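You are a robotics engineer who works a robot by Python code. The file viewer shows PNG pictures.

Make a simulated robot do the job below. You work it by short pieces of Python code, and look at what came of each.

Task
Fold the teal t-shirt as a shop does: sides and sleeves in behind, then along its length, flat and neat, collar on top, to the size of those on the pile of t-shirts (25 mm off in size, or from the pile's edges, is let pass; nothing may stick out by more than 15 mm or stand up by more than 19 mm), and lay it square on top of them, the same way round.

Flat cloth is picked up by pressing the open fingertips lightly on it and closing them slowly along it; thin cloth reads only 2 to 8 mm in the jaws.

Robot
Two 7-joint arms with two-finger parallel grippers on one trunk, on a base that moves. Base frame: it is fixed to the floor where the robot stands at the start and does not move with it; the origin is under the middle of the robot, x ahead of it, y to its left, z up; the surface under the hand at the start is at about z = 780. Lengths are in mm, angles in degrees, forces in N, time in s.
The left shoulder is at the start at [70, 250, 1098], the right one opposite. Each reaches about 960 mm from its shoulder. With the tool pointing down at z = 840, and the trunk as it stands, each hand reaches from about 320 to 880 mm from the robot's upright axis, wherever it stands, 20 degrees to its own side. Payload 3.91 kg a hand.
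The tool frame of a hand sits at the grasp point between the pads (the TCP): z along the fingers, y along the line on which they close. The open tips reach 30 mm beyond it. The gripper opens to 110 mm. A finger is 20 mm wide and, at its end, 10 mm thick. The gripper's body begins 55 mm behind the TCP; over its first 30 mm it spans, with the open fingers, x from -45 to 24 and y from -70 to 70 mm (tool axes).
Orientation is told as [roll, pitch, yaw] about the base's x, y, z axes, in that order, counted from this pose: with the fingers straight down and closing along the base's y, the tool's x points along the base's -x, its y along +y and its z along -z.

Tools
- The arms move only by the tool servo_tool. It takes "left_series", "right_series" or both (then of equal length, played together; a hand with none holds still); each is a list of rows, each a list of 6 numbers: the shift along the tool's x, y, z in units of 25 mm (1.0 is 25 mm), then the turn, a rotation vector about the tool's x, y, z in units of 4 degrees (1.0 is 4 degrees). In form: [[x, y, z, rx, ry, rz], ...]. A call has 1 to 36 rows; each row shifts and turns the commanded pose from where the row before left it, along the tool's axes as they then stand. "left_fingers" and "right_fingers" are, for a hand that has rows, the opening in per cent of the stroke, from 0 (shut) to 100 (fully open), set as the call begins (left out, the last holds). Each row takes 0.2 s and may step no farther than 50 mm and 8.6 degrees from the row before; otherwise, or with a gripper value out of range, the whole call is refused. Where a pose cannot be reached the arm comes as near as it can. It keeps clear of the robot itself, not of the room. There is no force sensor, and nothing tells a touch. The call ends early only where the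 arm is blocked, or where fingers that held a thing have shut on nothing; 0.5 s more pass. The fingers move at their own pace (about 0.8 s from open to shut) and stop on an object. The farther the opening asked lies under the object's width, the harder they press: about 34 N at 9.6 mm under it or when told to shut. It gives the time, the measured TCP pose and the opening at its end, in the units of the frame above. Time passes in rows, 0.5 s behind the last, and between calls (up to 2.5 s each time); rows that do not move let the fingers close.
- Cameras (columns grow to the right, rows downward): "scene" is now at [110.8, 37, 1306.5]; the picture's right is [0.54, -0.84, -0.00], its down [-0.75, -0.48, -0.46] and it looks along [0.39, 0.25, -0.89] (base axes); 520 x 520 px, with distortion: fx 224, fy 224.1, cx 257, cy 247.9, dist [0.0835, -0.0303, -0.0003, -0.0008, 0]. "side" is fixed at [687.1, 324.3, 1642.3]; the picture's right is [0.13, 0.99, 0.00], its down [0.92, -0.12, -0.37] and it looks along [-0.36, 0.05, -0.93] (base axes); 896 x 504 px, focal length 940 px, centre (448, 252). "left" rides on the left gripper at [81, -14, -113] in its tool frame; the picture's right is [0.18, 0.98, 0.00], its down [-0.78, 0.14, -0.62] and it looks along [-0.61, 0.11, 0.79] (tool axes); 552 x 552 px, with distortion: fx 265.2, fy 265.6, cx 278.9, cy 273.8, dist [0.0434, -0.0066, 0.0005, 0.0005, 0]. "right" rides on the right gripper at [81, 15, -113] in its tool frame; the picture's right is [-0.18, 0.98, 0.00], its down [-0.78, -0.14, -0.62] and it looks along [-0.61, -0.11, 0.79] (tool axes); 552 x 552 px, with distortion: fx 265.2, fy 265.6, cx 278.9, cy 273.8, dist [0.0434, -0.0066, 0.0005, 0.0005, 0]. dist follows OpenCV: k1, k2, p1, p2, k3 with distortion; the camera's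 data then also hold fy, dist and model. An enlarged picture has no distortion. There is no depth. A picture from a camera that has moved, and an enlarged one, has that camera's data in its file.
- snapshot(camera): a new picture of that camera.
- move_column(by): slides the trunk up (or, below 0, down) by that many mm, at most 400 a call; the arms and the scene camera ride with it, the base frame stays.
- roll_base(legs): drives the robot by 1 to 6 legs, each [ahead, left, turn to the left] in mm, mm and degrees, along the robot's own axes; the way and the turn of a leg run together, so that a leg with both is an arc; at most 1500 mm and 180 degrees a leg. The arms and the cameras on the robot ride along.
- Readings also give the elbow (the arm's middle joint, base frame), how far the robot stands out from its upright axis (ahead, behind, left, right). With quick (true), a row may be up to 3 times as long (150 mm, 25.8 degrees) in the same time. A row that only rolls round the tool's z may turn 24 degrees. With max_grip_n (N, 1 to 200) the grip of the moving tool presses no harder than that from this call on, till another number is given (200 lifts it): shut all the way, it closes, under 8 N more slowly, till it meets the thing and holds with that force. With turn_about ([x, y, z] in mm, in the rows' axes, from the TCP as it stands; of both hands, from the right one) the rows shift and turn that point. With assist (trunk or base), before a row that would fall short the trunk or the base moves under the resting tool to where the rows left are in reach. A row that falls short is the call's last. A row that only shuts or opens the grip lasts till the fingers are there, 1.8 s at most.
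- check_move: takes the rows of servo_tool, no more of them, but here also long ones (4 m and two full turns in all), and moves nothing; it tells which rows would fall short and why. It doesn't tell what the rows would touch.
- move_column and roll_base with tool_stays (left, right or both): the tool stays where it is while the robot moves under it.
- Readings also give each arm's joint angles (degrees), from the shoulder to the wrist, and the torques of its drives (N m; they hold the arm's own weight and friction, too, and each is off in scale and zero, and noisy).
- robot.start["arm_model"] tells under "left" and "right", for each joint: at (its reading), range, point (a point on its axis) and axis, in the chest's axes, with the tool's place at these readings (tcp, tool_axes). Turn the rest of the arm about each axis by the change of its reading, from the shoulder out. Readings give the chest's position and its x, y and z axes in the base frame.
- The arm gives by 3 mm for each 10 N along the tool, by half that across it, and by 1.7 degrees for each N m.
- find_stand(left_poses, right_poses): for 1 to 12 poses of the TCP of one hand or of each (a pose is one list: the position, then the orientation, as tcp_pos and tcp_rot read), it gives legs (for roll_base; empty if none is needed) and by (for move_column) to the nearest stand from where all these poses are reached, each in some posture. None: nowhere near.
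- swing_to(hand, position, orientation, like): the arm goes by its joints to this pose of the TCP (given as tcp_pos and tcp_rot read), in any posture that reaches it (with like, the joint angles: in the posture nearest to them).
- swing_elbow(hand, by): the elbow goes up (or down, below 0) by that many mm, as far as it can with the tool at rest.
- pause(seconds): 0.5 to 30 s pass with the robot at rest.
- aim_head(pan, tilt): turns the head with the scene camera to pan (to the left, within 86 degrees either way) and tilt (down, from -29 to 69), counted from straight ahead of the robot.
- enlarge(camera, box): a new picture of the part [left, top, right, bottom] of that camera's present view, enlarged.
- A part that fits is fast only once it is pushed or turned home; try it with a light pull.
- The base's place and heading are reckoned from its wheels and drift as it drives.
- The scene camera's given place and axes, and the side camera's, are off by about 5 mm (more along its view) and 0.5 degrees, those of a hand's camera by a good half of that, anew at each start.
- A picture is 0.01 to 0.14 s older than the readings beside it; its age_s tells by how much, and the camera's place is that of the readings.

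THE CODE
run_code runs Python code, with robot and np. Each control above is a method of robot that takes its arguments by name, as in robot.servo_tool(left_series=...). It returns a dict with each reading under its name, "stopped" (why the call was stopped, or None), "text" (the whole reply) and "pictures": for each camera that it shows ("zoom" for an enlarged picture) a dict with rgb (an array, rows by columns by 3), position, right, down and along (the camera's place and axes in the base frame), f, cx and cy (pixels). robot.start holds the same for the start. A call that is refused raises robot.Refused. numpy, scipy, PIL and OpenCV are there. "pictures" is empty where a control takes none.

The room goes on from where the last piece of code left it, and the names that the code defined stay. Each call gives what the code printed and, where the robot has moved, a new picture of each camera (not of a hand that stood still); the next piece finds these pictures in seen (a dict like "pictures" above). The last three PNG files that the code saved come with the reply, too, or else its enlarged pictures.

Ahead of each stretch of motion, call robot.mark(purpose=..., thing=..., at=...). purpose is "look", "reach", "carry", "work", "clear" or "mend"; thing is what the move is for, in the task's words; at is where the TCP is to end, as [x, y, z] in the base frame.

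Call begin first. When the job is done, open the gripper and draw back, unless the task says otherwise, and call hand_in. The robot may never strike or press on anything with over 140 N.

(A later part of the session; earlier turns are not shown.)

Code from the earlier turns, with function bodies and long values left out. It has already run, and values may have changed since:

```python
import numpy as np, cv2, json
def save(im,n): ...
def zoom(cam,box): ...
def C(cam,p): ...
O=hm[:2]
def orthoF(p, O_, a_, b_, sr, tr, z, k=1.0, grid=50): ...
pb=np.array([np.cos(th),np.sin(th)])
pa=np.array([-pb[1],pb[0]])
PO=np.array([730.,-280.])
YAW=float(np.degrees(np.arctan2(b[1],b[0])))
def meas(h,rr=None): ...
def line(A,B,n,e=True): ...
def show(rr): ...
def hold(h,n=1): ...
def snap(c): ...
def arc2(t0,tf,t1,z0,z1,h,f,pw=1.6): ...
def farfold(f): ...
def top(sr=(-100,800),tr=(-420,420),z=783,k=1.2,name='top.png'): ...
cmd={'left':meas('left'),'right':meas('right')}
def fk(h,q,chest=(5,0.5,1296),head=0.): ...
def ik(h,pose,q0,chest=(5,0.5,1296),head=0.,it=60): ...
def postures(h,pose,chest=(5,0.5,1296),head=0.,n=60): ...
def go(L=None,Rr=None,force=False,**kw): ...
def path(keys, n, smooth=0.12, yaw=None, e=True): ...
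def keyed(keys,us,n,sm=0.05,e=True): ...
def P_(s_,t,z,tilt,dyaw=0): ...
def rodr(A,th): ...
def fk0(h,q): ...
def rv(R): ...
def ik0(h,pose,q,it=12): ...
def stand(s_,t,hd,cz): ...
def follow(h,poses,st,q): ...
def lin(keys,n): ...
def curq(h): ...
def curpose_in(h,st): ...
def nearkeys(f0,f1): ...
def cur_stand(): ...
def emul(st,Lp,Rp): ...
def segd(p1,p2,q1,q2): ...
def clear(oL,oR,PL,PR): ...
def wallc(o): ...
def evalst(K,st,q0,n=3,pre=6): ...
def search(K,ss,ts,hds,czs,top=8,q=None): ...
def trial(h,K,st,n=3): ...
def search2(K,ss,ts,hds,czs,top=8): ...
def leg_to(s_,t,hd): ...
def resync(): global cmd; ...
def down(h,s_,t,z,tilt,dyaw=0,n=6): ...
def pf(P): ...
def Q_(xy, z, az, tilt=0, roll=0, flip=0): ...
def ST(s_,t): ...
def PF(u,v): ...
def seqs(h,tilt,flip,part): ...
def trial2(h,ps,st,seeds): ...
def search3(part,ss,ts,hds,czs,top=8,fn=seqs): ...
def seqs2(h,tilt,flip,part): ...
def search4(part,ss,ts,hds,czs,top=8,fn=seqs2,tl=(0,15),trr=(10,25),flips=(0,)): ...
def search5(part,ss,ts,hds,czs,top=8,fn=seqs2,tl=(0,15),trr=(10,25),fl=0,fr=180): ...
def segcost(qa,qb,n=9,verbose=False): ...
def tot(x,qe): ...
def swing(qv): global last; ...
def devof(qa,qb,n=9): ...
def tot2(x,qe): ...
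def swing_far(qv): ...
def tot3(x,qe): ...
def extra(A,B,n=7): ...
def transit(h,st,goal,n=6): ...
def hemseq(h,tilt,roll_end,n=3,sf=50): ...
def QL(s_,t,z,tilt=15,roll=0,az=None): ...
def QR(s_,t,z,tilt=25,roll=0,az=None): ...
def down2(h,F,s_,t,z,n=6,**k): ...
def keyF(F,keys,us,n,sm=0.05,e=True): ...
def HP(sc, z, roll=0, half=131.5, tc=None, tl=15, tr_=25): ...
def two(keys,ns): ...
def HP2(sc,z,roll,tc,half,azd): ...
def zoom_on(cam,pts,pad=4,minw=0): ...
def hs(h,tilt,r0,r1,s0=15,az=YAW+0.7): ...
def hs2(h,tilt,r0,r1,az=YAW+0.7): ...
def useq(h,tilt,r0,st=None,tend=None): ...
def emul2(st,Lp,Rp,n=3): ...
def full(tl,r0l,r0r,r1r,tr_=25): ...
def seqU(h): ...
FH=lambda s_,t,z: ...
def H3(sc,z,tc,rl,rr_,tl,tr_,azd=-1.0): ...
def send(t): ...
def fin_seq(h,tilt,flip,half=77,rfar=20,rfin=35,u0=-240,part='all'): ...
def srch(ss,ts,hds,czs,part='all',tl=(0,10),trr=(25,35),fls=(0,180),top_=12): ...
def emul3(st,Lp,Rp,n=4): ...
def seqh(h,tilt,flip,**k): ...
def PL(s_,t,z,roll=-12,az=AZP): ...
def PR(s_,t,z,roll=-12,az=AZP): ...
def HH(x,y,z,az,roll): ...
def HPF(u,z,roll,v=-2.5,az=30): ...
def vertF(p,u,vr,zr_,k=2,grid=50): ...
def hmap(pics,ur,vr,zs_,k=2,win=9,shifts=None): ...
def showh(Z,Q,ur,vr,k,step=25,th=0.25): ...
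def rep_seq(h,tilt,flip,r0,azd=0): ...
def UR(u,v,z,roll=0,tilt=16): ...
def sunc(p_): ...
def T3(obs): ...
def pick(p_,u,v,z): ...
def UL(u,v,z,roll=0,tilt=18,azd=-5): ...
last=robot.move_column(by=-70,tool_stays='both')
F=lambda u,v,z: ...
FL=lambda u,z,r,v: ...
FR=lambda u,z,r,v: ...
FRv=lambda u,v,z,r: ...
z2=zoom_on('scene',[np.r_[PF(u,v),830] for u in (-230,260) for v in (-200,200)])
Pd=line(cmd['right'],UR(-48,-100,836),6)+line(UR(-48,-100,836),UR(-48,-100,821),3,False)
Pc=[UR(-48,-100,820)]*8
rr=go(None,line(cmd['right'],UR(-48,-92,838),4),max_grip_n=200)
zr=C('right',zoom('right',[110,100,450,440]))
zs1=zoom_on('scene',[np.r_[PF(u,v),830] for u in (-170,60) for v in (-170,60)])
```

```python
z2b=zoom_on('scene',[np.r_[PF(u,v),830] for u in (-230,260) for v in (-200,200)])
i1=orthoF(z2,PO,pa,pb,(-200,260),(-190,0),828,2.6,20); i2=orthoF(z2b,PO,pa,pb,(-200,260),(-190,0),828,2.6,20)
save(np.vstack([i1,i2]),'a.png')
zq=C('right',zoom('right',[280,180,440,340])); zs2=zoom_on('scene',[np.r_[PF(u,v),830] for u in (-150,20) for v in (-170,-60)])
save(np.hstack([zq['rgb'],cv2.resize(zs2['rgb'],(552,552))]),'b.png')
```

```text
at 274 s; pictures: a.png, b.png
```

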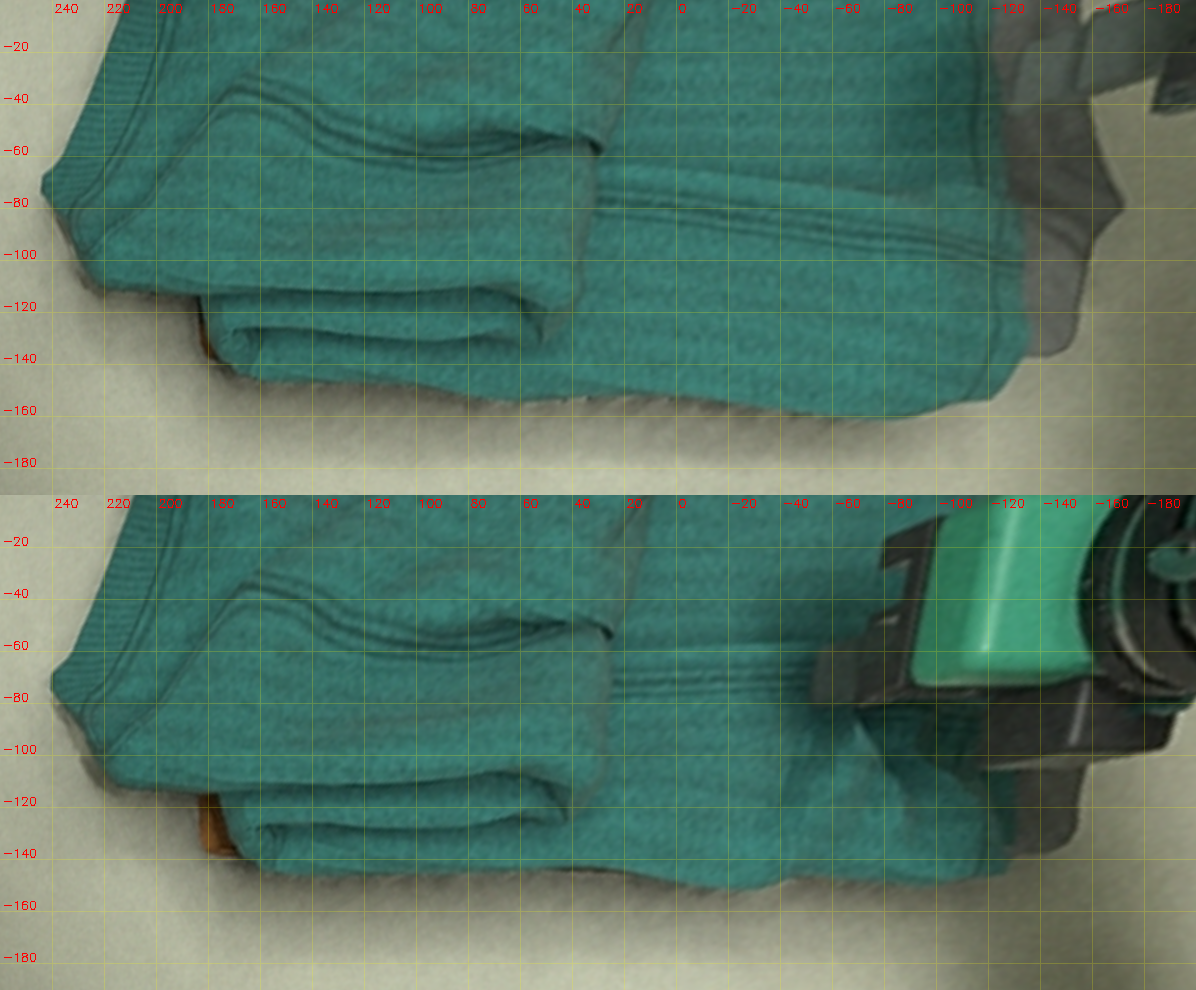

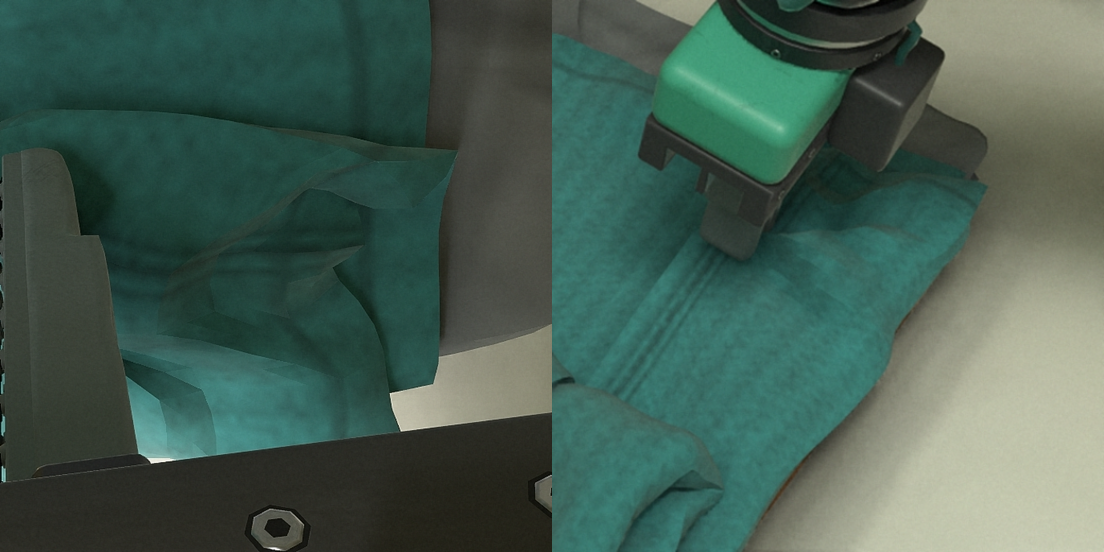

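```python
rr=go(None,line(cmd['right'],UR(-50,-68,836),5),quiet=True); print(rr['right_grip_width'])
z2b=zoom_on('scene',[np.r_[PF(u,v),830] for u in (-230,260) for v in (-200,200)])
pr2=C('right',snap('right'))
i1=orthoF(pr2,PO,pa,pb,(-200,260),(-190,0),826,2.6,20); i2=orthoF(z2b,PO,pa,pb,(-200,260),(-190,0),828,2.6,20)
save(np.vstack([i1,i2]),'a.png')
zq=C('right',zoom('right',[110,100,450,440])); zs2=zoom_on('scene',[np.r_[PF(u,v),830] for u in (-150,80) for v in (-170,-40)])
save(np.hstack([zq['rgb'],cv2.resize(zs2['rgb'],(552,552))]),'b.png')
```

```text
2.4
at 275 s; pictures: scene, right, side, a.png, b.png
```

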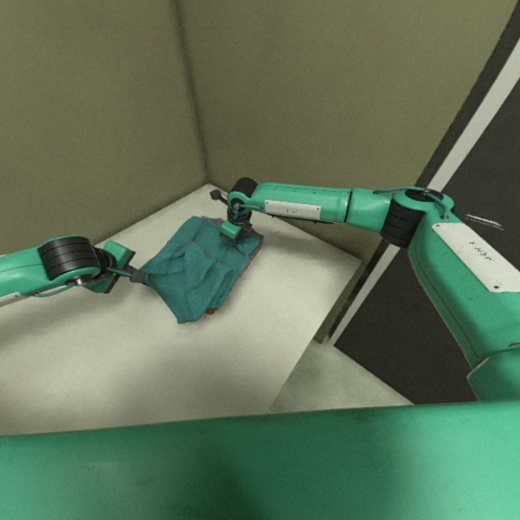

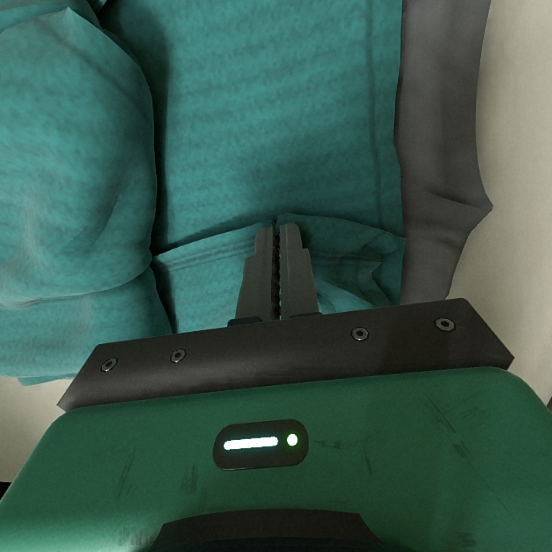

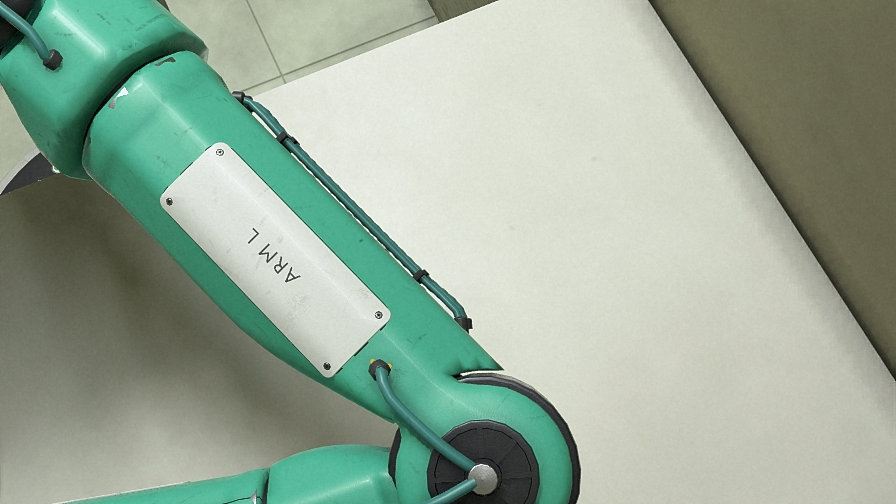

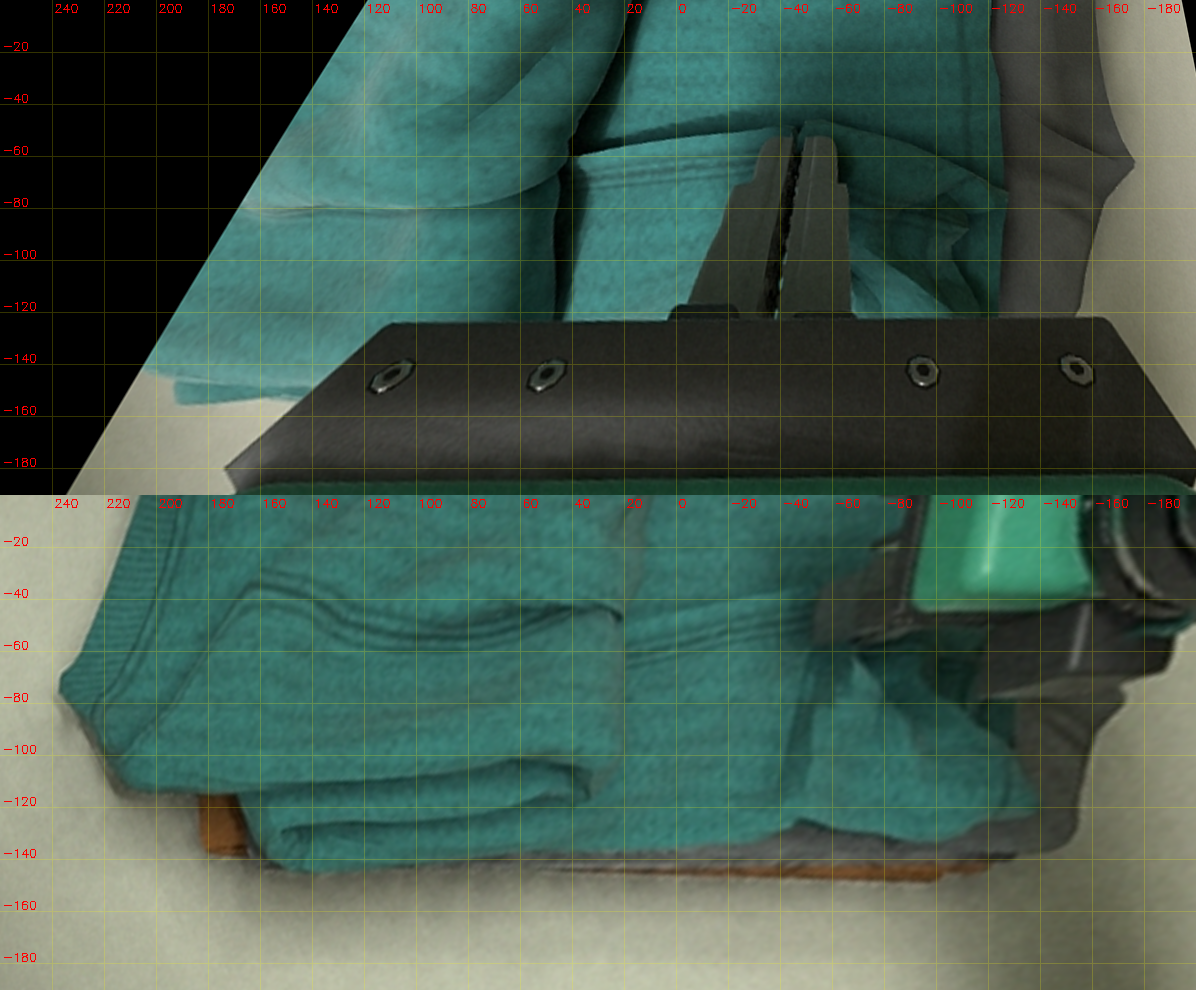

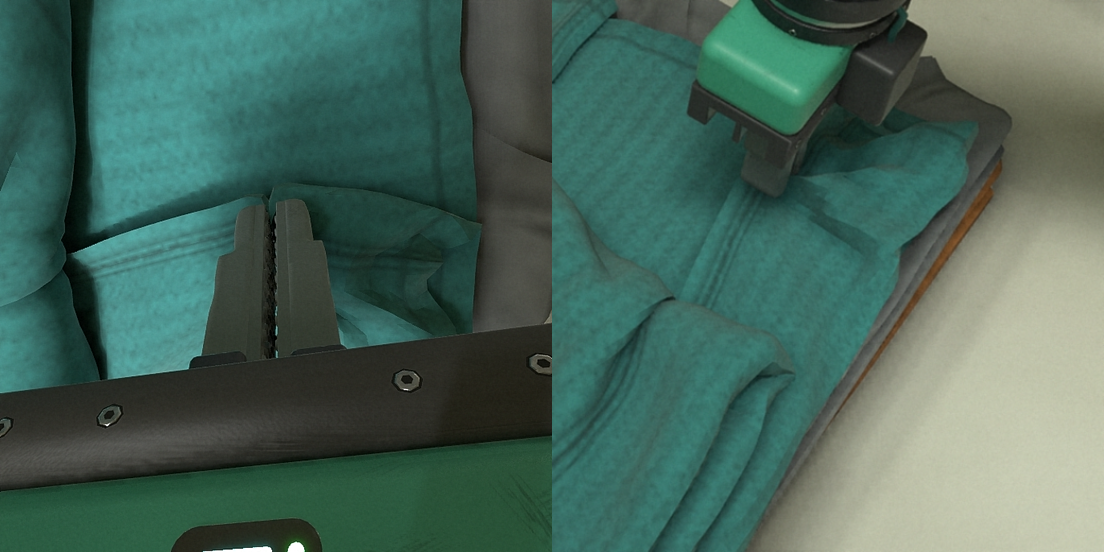

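```python
P1=line(cmd['right'],UR(-51,-71,823,-3),3)
go(None,P1,quiet=True)
P2=line(cmd['right'],UR(-60,-71,823.5,-3),3,False)
go(None,P2,rf=32,quiet=True)
P3=keyF(FRv,[(-60,-71,823.5,-3),(-64,-70,850,-2),(-62,-30,905,0),(-55,50,915,0)],[0,0.2,0.6,1],10)
print(round(wallc(follow('right',P3,cur_stand(),curq('right')))))
robot.mark(purpose='reach',thing='teal t-shirt (far hem flap)',at=[float(x) for x in P3[-1][0]])
rr=go(None,P3)
z2b=zoom_on('scene',[np.r_[PF(u,v),830] for u in (-230,260) for v in (-200,200)])
save(orthoF(z2b,PO,pa,pb,(-200,260),(-190,190),828,2.4,20),'a.png')
zs2=zoom_on('scene',[np.r_[PF(u,v),830] for u in (-150,80) for v in (-170,0)])
save(zs2['rgb'],'b.png')
```

```text
85
t 280.2 stopped None chest [116.1, -67.7, 1161.2] base [112.5, -67.3, -30.4]
left tcp [721.  -55.1 900.1] [-27.0, -15.9, 33.9] w 1.7 edge s,t,z [-22.3  85.1] 871.7 err [ 0.7 -0.2 -0.3]
    q [67.6, 69.9, -82.1, 129.3, -133.3, 71.2, -53.9] tq [12.05, 9.26, 7.48, 0.54, -0.56, -0.55, -0.1] elb [608.9, 359.0, 1105.0]
right tcp [ 802.5 -303.   946.3] [-0.1, 15.9, -150.0] w 35.4 edge s,t,z [-269.8   86.7] 914.7 err [ 0.5 -1.  -0.3]
    q [86.2, -4.1, -87.8, 52.7, -93.6, 73.6, -3.6] tq [33.47, 0.64, 3.32, -0.09, -0.11, -0.19, -0.1] elb [412.9, -475.9, 1136.2]
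at 280 s; pictures: scene, right, side, a.png, b.png
```

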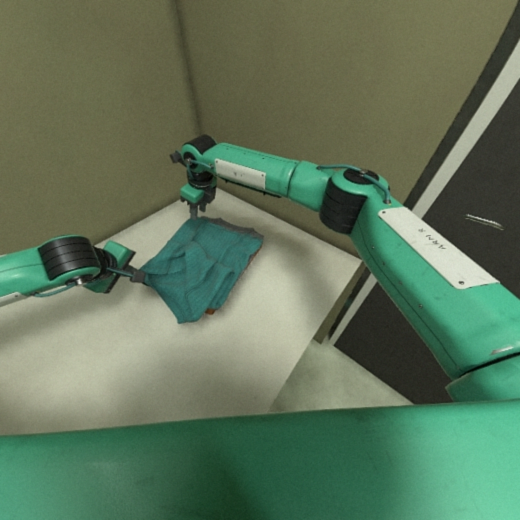

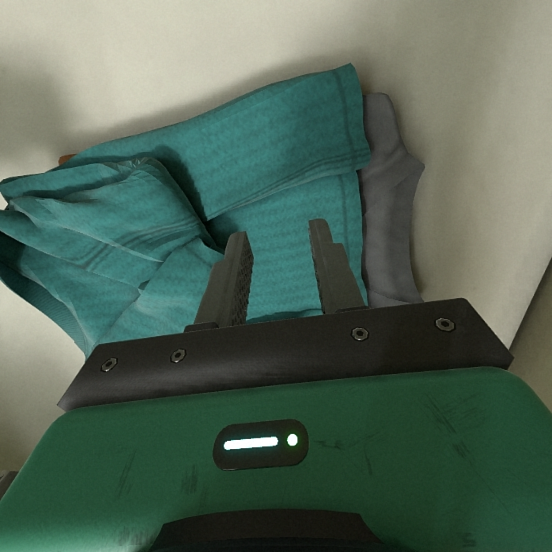

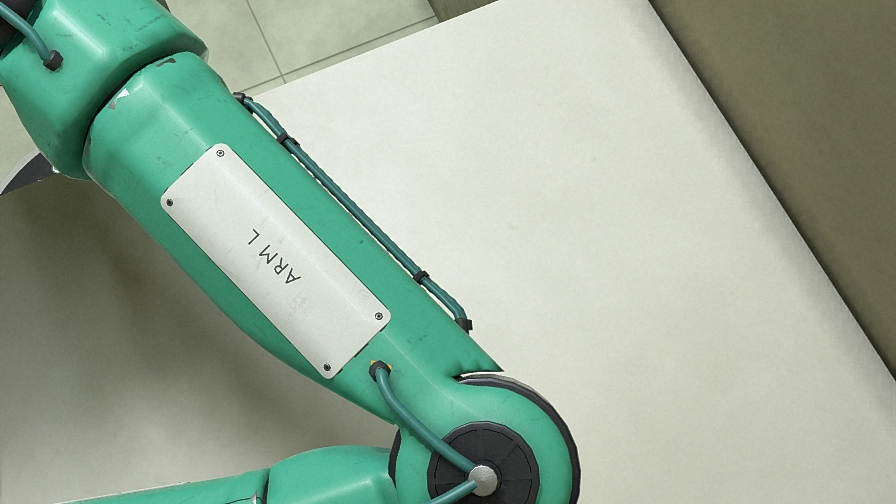

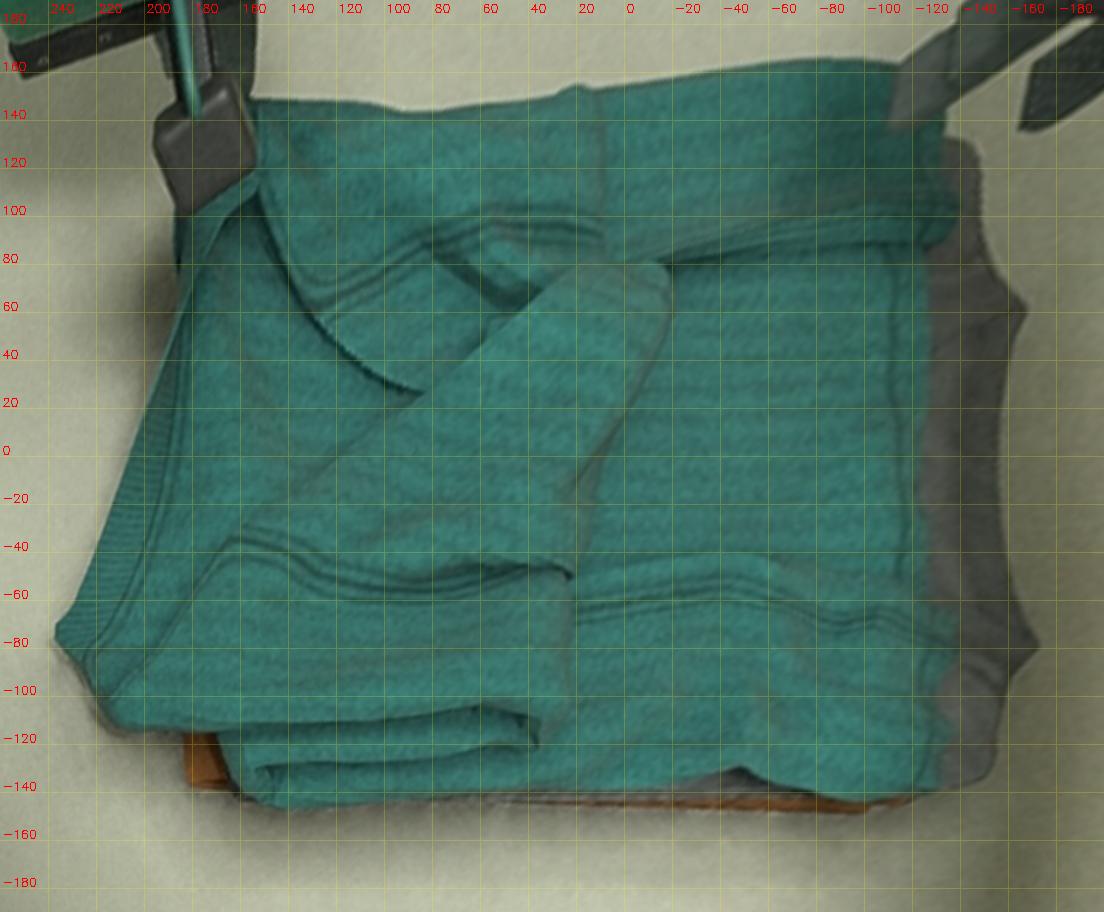

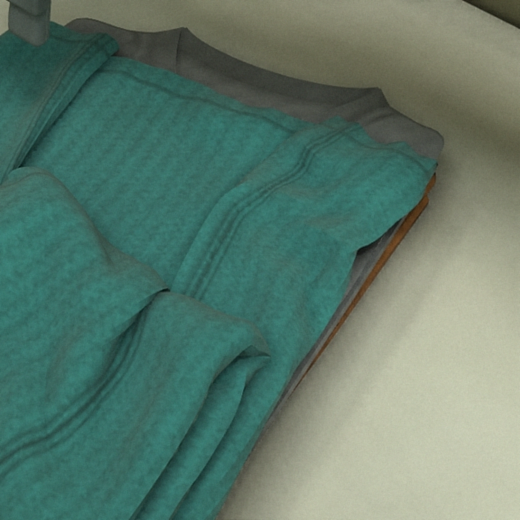

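```python
pr3=C('right',zoom('right',[60,30,440,410]))
i1=orthoF(pr3,PO,pa,pb,(-190,120),(20,190),826,3.2,20); i2=orthoF(z2b,PO,pa,pb,(-190,120),(20,190),826,3.2,20)
save(np.vstack([i1,i2]),'a.png'); save(C('right',zoom('right',[150,40,400,290]))['rgb'],'b.png')
print(pf(pr3['position']),pr3['position'][2])
```

```text
[-70.1  99.5] 1075.9942
at 280 s; pictures: a.png, b.png
```

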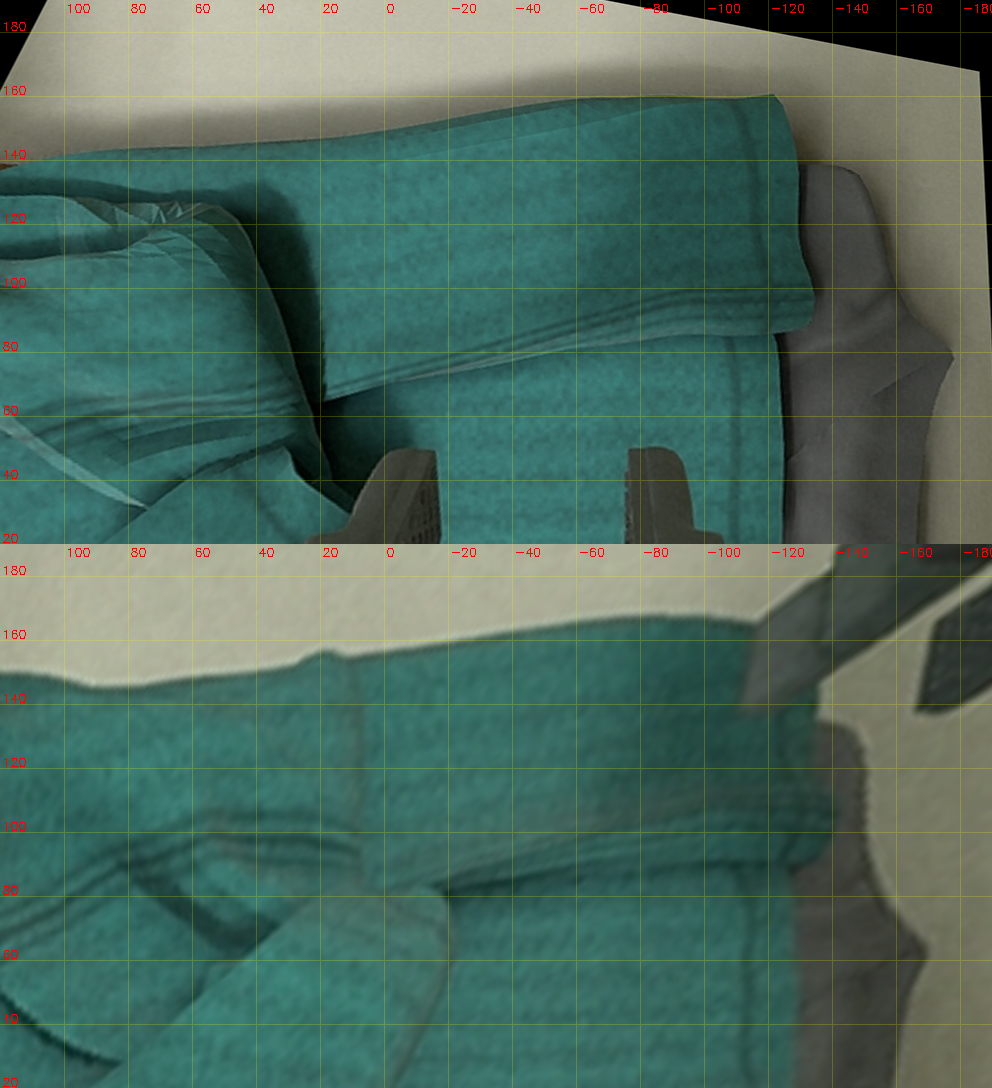

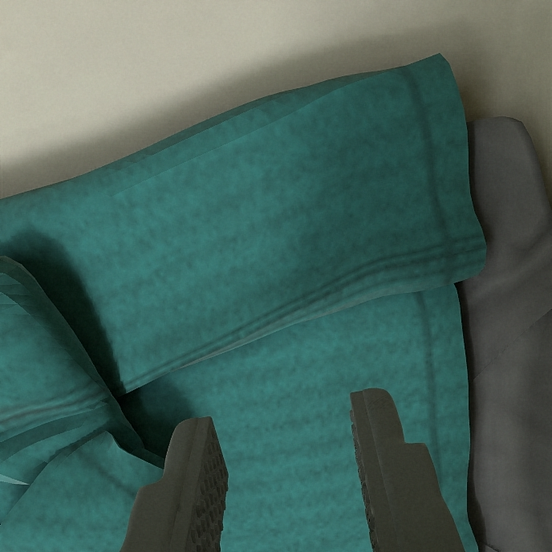

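```python
Pd=line(cmd['right'],UR(-72,91,836),6)+line(UR(-72,91,836),UR(-72,91,820),3,False)
print(go(None,Pd,check=True))
robot.mark(purpose='reach',thing='teal t-shirt (far hem flap)',at=[float(x) for x in Pd[-1][0]])
rr=go(None,Pd,rf=32)
zr=C('right',zoom('right',[170,110,400,340])); save(zr['rgb'],'a.png')
```

```text
every row is in reach
t 282.4 stopped None chest [116.1, -66.8, 1161.4] base [112.5, -67.3, -30.4]
left tcp [720.9 -54.6 900.2] [-27.1, -15.9, 33.9] w 1.7 edge s,t,z [-21.9  85.1] 871.8 err [ 0.6  0.3 -0.2]
    q [67.6, 69.9, -82.1, 129.3, -133.3, 71.2, -53.9] tq [11.66, 9.19, 7.2, 0.1, -0.58, -0.55, -0.09] elb [608.9, 359.0, 1105.0]
right tcp [ 848.3 -296.9  852. ] [-0.1, 15.9, -150.0] w 35.4 edge s,t,z [-277.5  132.3] 820.4 err [ 2.3 -0.7  0.4]
    q [78.9, -18.8, -88.4, 22.1, -93.2, 67.1, -20.5] tq [32.0, -0.47, -0.64, 0.18, -0.11, 0.09, -0.11] elb [435.9, -374.0, 1090.9]
at 282 s; pictures: scene, right, side, a.png
```

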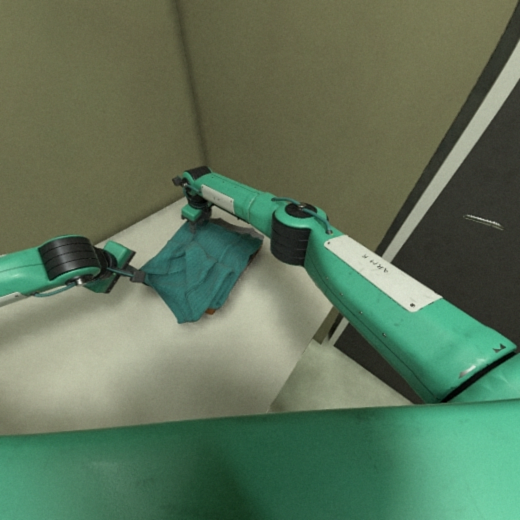

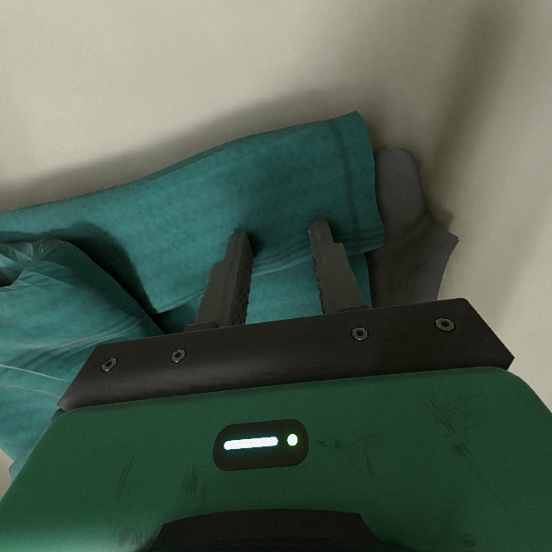

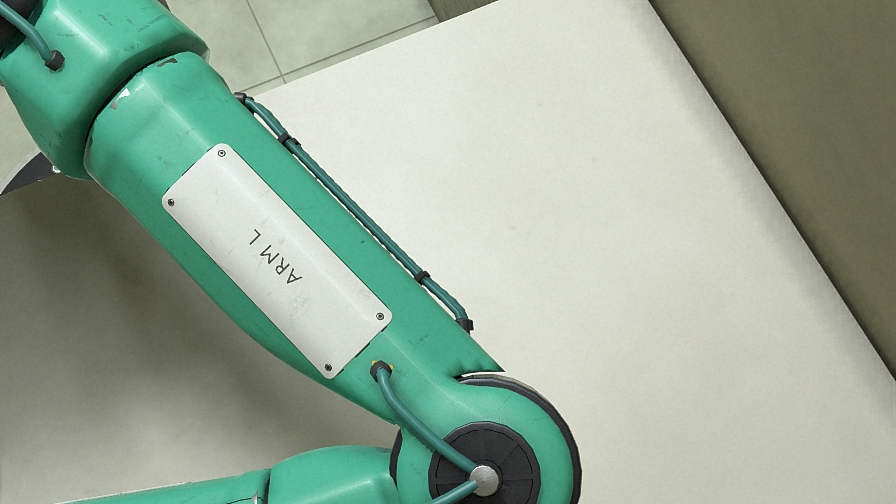

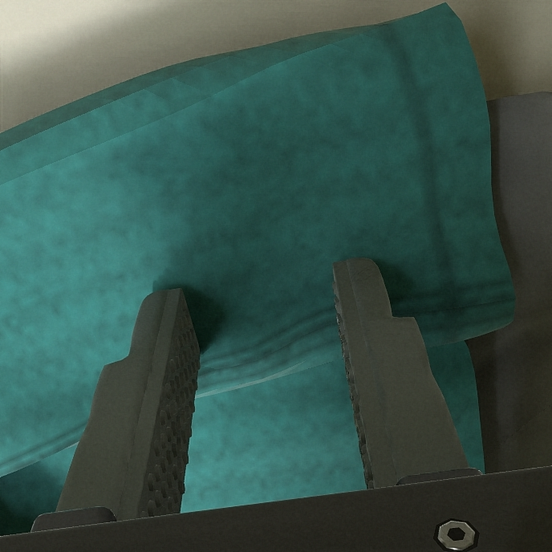

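```python
robot.mark(purpose='mend',thing='teal t-shirt (far hem flap drawn in)',at=[float(x) for x in UR(-74,54,836)[0]])
rr=go(None,[UR(-72,91,818.5)]*8,rf=0,max_grip_n=20,quiet=True); print(rr['right_grip_width'],meas('right',rr)[0]-cmd['right'][0])
P=keyF(FRv,[(-72,91,818.5,0),(-72,85,837,0),(-73,70,840,0),(-74,56,837,0)],[0,0.4,0.7,1],8)
rr=go(None,P,max_grip_n=200)
z2b=zoom_on('scene',[np.r_[PF(u,v),830] for u in (-230,260) for v in (-200,200)])
pr4=C('right',snap('right'))
i1=orthoF(pr4,PO,pa,pb,(-190,220),(20,190),826,2.6,20); i2=orthoF(z2b,PO,pa,pb,(-190,220),(20,190),826,2.6,20)
save(np.vstack([i1,i2]),'a.png')
zr=C('right',zoom('right',[110,50,430,370])); save(zr['rgb'],'b.png')
```

```text
2.0 [ 2.1 -0.   1.4]
t 286.4 stopped None chest [116.3, -67.6, 1161.4] base [112.5, -67.3, -30.4]
left tcp [721.1 -54.8 900. ] [-27.0, -15.9, 33.9] w 1.7 edge s,t,z [-22.1  85.3] 871.6 err [ 0.8  0.1 -0.4]
    q [67.6, 69.9, -82.1, 129.3, -133.3, 71.2, -54.0] tq [11.89, 9.78, 7.67, 0.46, -0.57, -0.49, -0.06] elb [608.9, 359.0, 1105.0]
right tcp [ 817.2 -316.3  868.1] [0.3, 15.9, -149.9] w 2.0 edge s,t,z [-287.    96.9] 836.5 err [ 0.5 -0.9 -0.5]
    q [80.4, -7.2, -90.1, 43.6, -95.1, 67.9, -9.7] tq [33.79, -0.55, 2.68, -0.39, -0.04, 0.1, -0.15] elb [417.1, -454.2, 1096.1]
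at 286 s; pictures: scene, right, side, a.png, b.png
```

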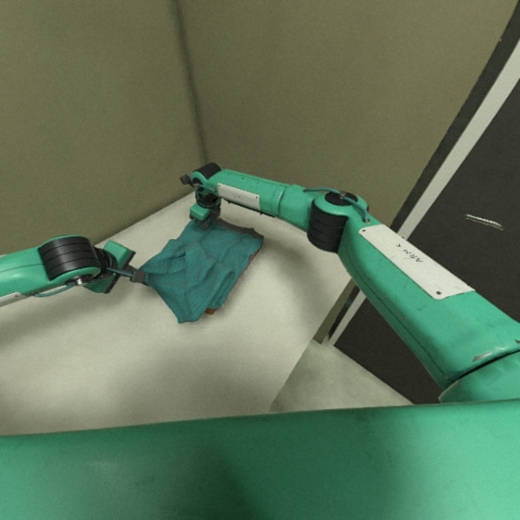

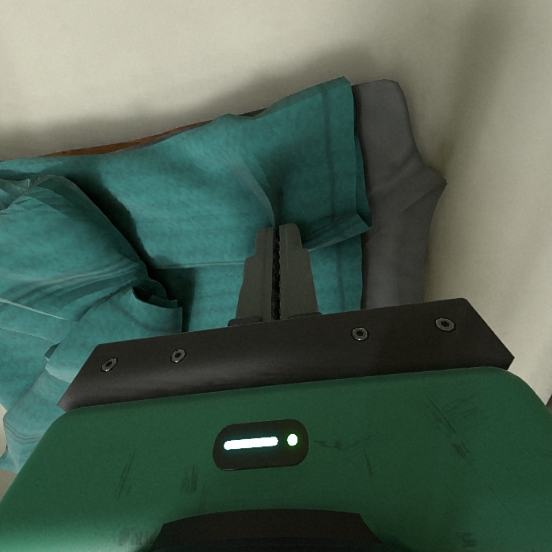

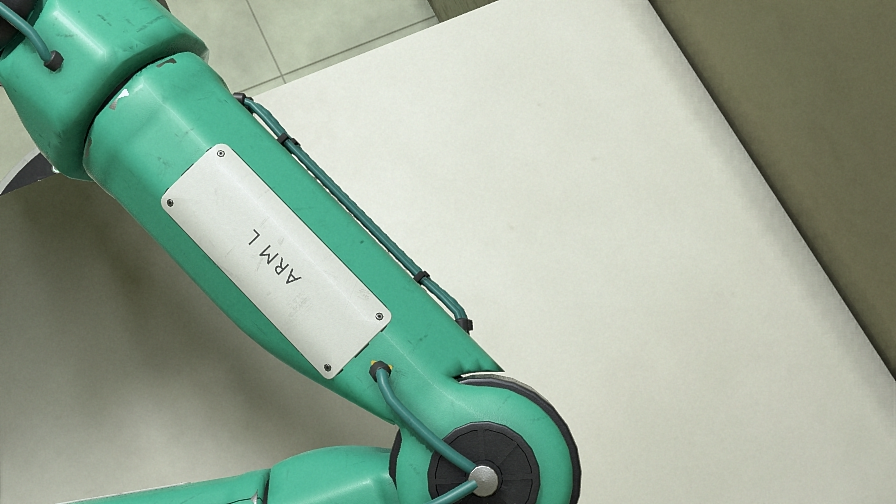

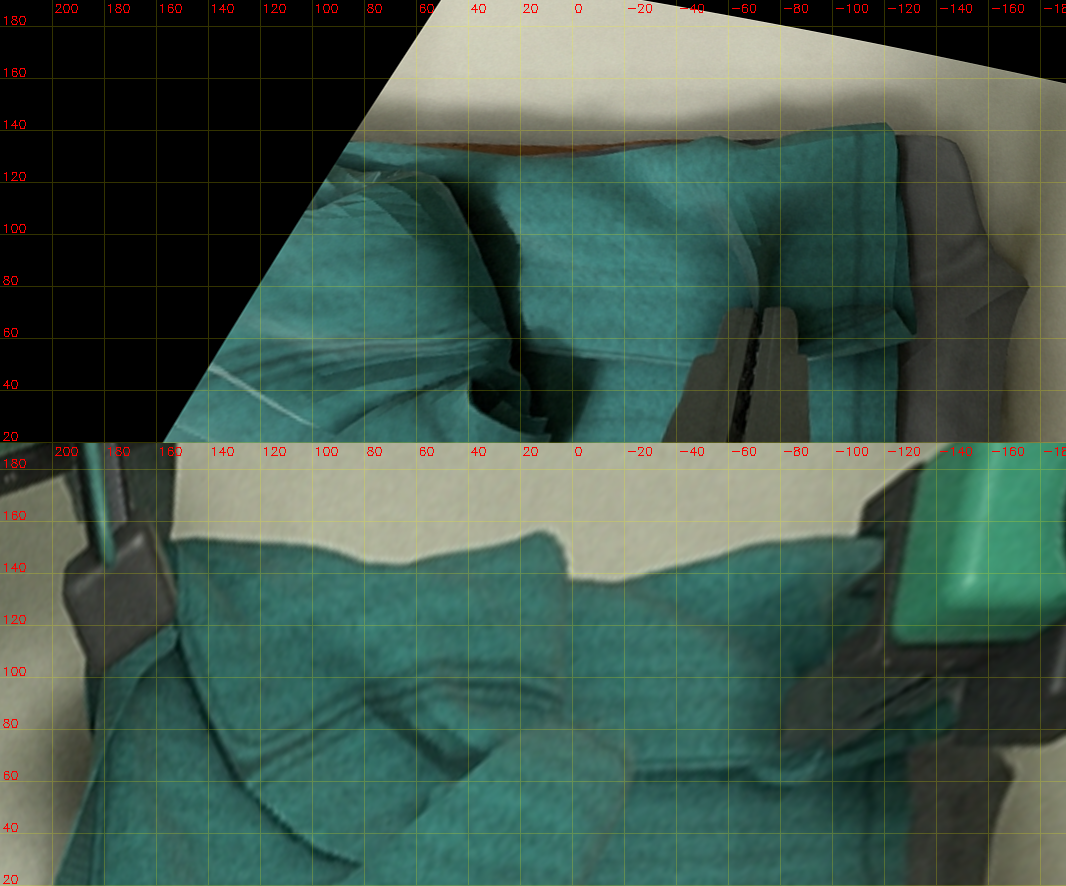

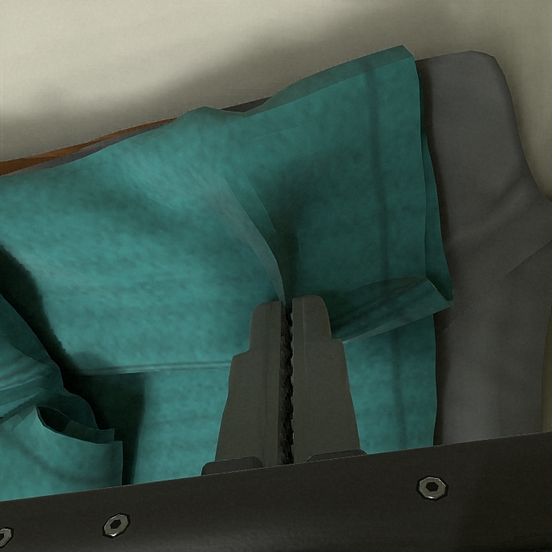

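```python
go(None,line(cmd['right'],UR(-75,48,822.5,-3),4),quiet=True)
go(None,line(cmd['right'],UR(-83,48,823,-3),3,False),rf=32,quiet=True)
P3=keyF(FRv,[(-83,48,823,-3),(-86,48,850,-2),(-70,40,920,0),(-30,10,965,4)],[0,0.2,0.65,1],9)
robot.mark(purpose='clear',thing='teal t-shirt (far hem flap)',at=[float(x) for x in P3[-1][0]])
rr=go(None,P3)
z2b=zoom_on('scene',[np.r_[PF(u,v),830] for u in (-230,260) for v in (-200,200)])
HA=C('right',zoom('right',[60,0,440,380]))
i1=orthoF(HA,PO,pa,pb,(-190,220),(-190,190),826,1.9,20); i2=orthoF(z2b,PO,pa,pb,(-190,220),(-190,190),826,1.9,20)
save(np.hstack([i1,i2]),'a.png'); save(np.hstack([HA['rgb'],cv2.resize(z2b['rgb'],(552,552))]),'b.png')
```

```text
t 291.2 stopped None chest [116.1, -67.6, 1161.4] base [112.5, -67.3, -30.4]
left tcp [721.2 -54.7 899.9] [-27.0, -15.9, 33.9] w 1.7 edge s,t,z [-22.   85.4] 871.5 err [ 0.9  0.2 -0.5]
    q [67.6, 70.0, -82.1, 129.3, -133.2, 71.2, -54.0] tq [12.22, 9.07, 7.82, 0.61, -0.52, -0.42, -0.05] elb [608.9, 359.0, 1105.0]
right tcp [ 754.3 -299.3  996.6] [3.9, 15.9, -149.1] w 35.0 edge s,t,z [-254.1   42.2] 965.1 err [ 0.6 -0.9  0.1]
    q [91.1, 3.1, -88.6, 70.4, -95.4, 76.3, 7.3] tq [32.5, 0.77, 4.36, -1.38, -0.22, 0.01, -0.04] elb [391.1, -521.0, 1170.0]
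at 291 s; pictures: scene, right, side, a.png, b.png
```

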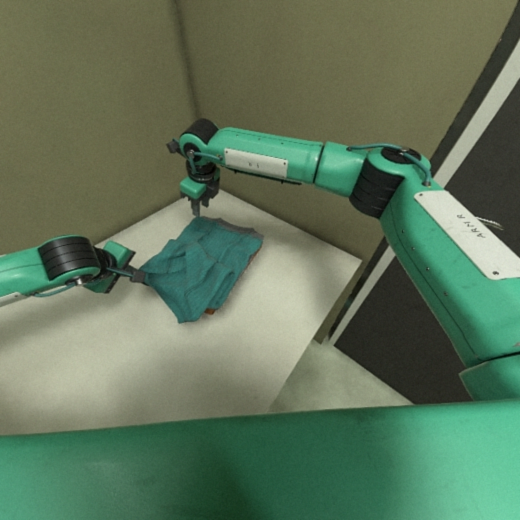

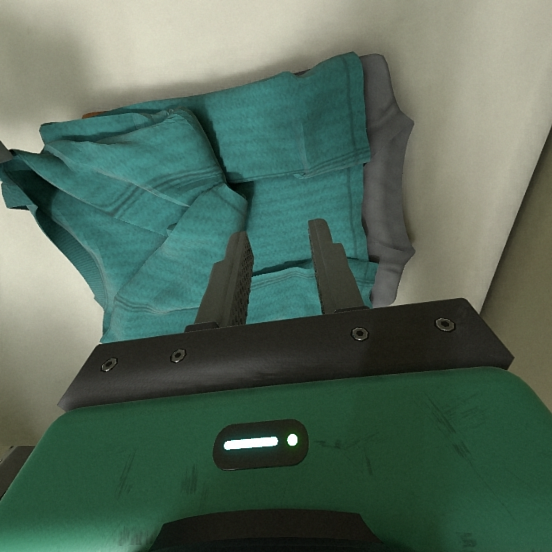

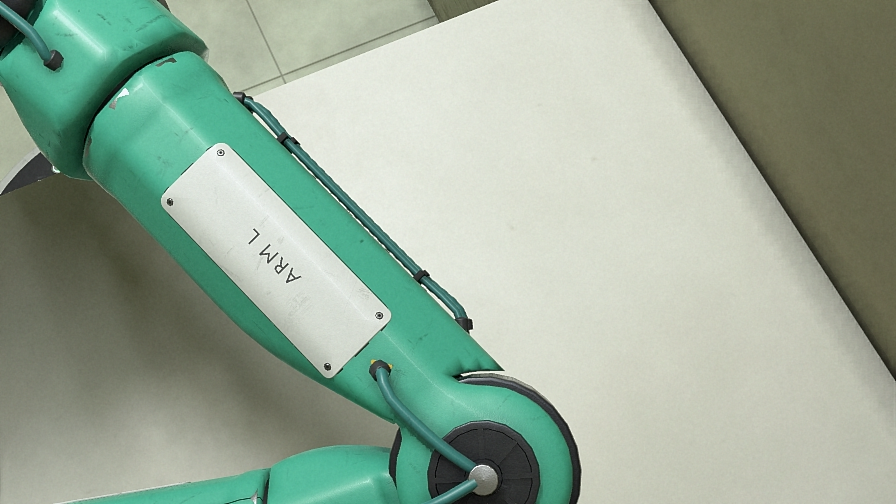

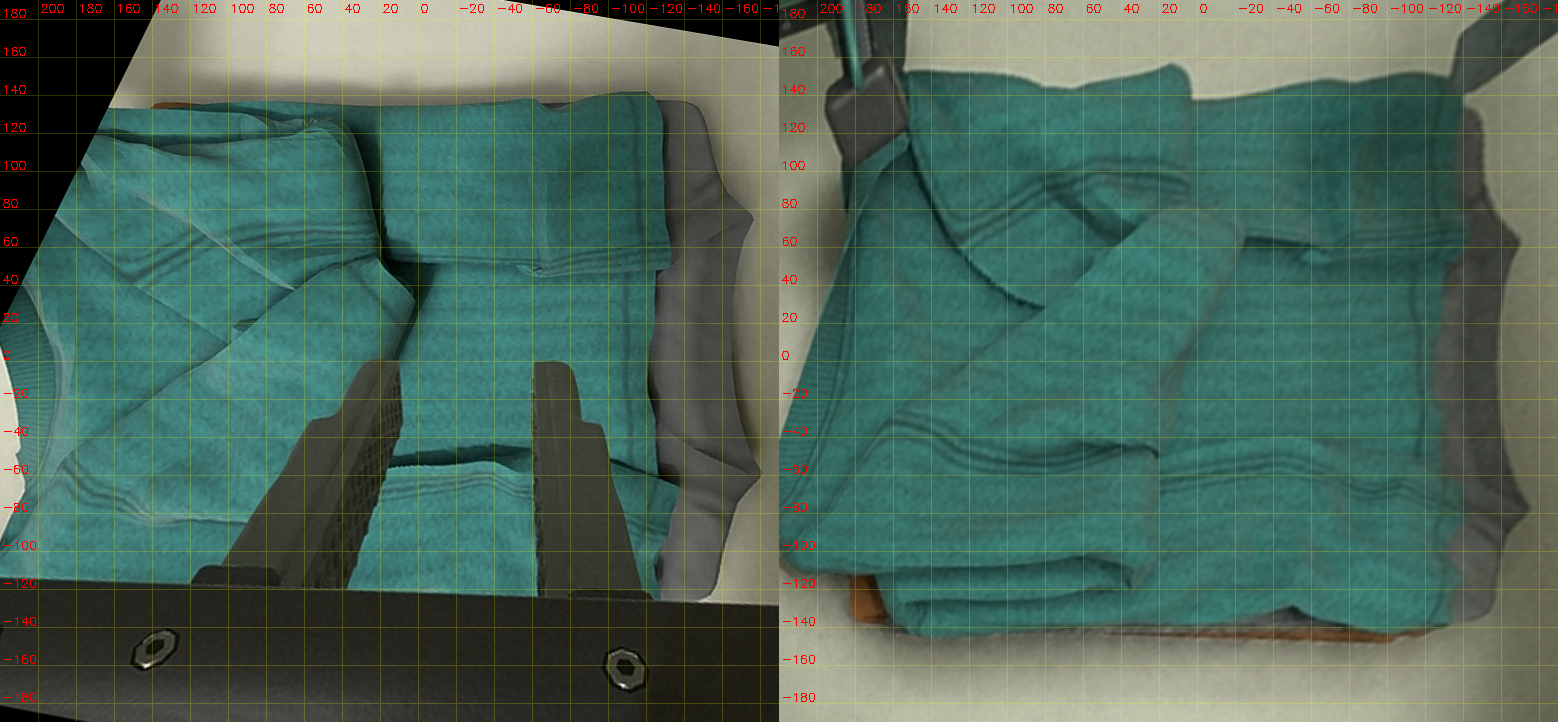

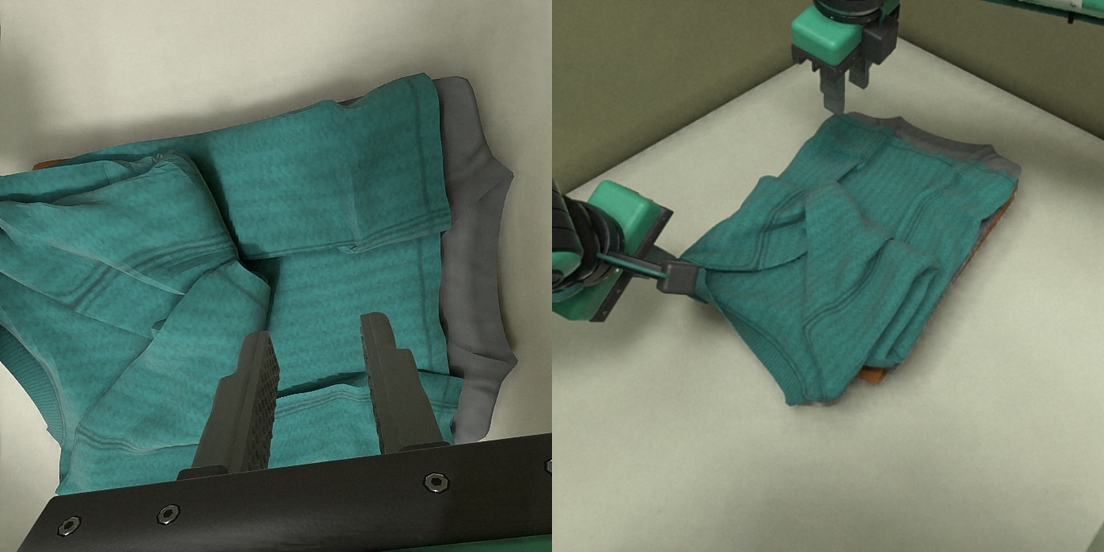

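```python
zs1=zoom_on('scene',[np.r_[PF(u,v),830] for u in (-150,40) for v in (-150,150)])
HB=C('right',zoom('right',[190,40,430,340]))
zsr=np.arange(812,875,1.5)
best=None
for dv in (-8,-6,-4,-2,0,2):
  for du in (-4,-2,0,2,4):
    q=dict(zs1); q['position']=zs1['position']+np.r_[du*pa+dv*pb,0]
    Z,Q=hmap([HB,q],(-130,0),(-30,130),np.arange(812,845,3.),k=1,win=9)
    if best is None or Q.mean()>best[0]: best=(Q.mean(),du,dv)
print(best)
q=dict(zs1); q['position']=zs1['position']+np.r_[best[1]*pa+best[2]*pb,0]
Z,Q=hmap([HB,q],(-150,30),(-150,150),zsr,k=2,win=6); showh(Z,Q,(-150,30),(-150,150),2,15,0.3)
zf=zoom_on('scene',[np.r_[PF(u,v),830] for u in (-140,0) for v in (40,150)]); zn=zoom_on('scene',[np.r_[PF(u,v),830] for u in (-140,0) for v in (-150,-40)])
save(np.hstack([zf['rgb'],zn['rgb']]),'a.png'); save(HB['rgb'],'b.png')
```

```text
(np.float32(0.48063523), 2, 0)
       22    7   -7  -22  -37  -52  -67  -82  -97 -112 -127 -142
 142  843    .  818  819  824  828  828  842  840  839  812    .
 127    .  827  825  824  822  821  828  842  842    .  812  869
 112  852  863  825  825  825    .    .  851  821  840  812  812
  97  849    .  827  828  815  839  848  840  837  836  851  812
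  82    .  813  840  840  837  836  845  837  837  836  851  816
  67    .    .  843  840  825  824  843  840  839  837  851  872
  52  845  813    .  840  840    .  822  821  833  839  816  816
  37    .  836  845  842  828  851  851  849  828  828  831  846
  22  851  842  842  827  827  827  827  827  828  830  830  839
   7  861  842  840  827  827  827  812  828  833  833  828  816
  -7  869  827  827  827  827  827    .  869  834  833  870  816
 -22  831  825  827  827  827  827    .  870  834  848  813  812
 -37    .    .  836  858  819  821    .    .    .  833  830    .
 -52    .  836  839  839  839  840    .    .    .  830  828    .
 -67    .  831  869  833  831  818    .    .  861  837  864  828
 -82  830  831  833  833  831  836    .    .    .    .    .    .
 -97  833  872  872  831    .  837    .  849    .  869  831  830
-112  848  872  812  831  813  848  857  833  839    .  834    .
-127  849  854  833  812  816  819  873    .    .    .  836    .
-142    .    .  837    .  840  846  846  855    .    .  861    .
at 291 s; pictures: a.png, b.png
```

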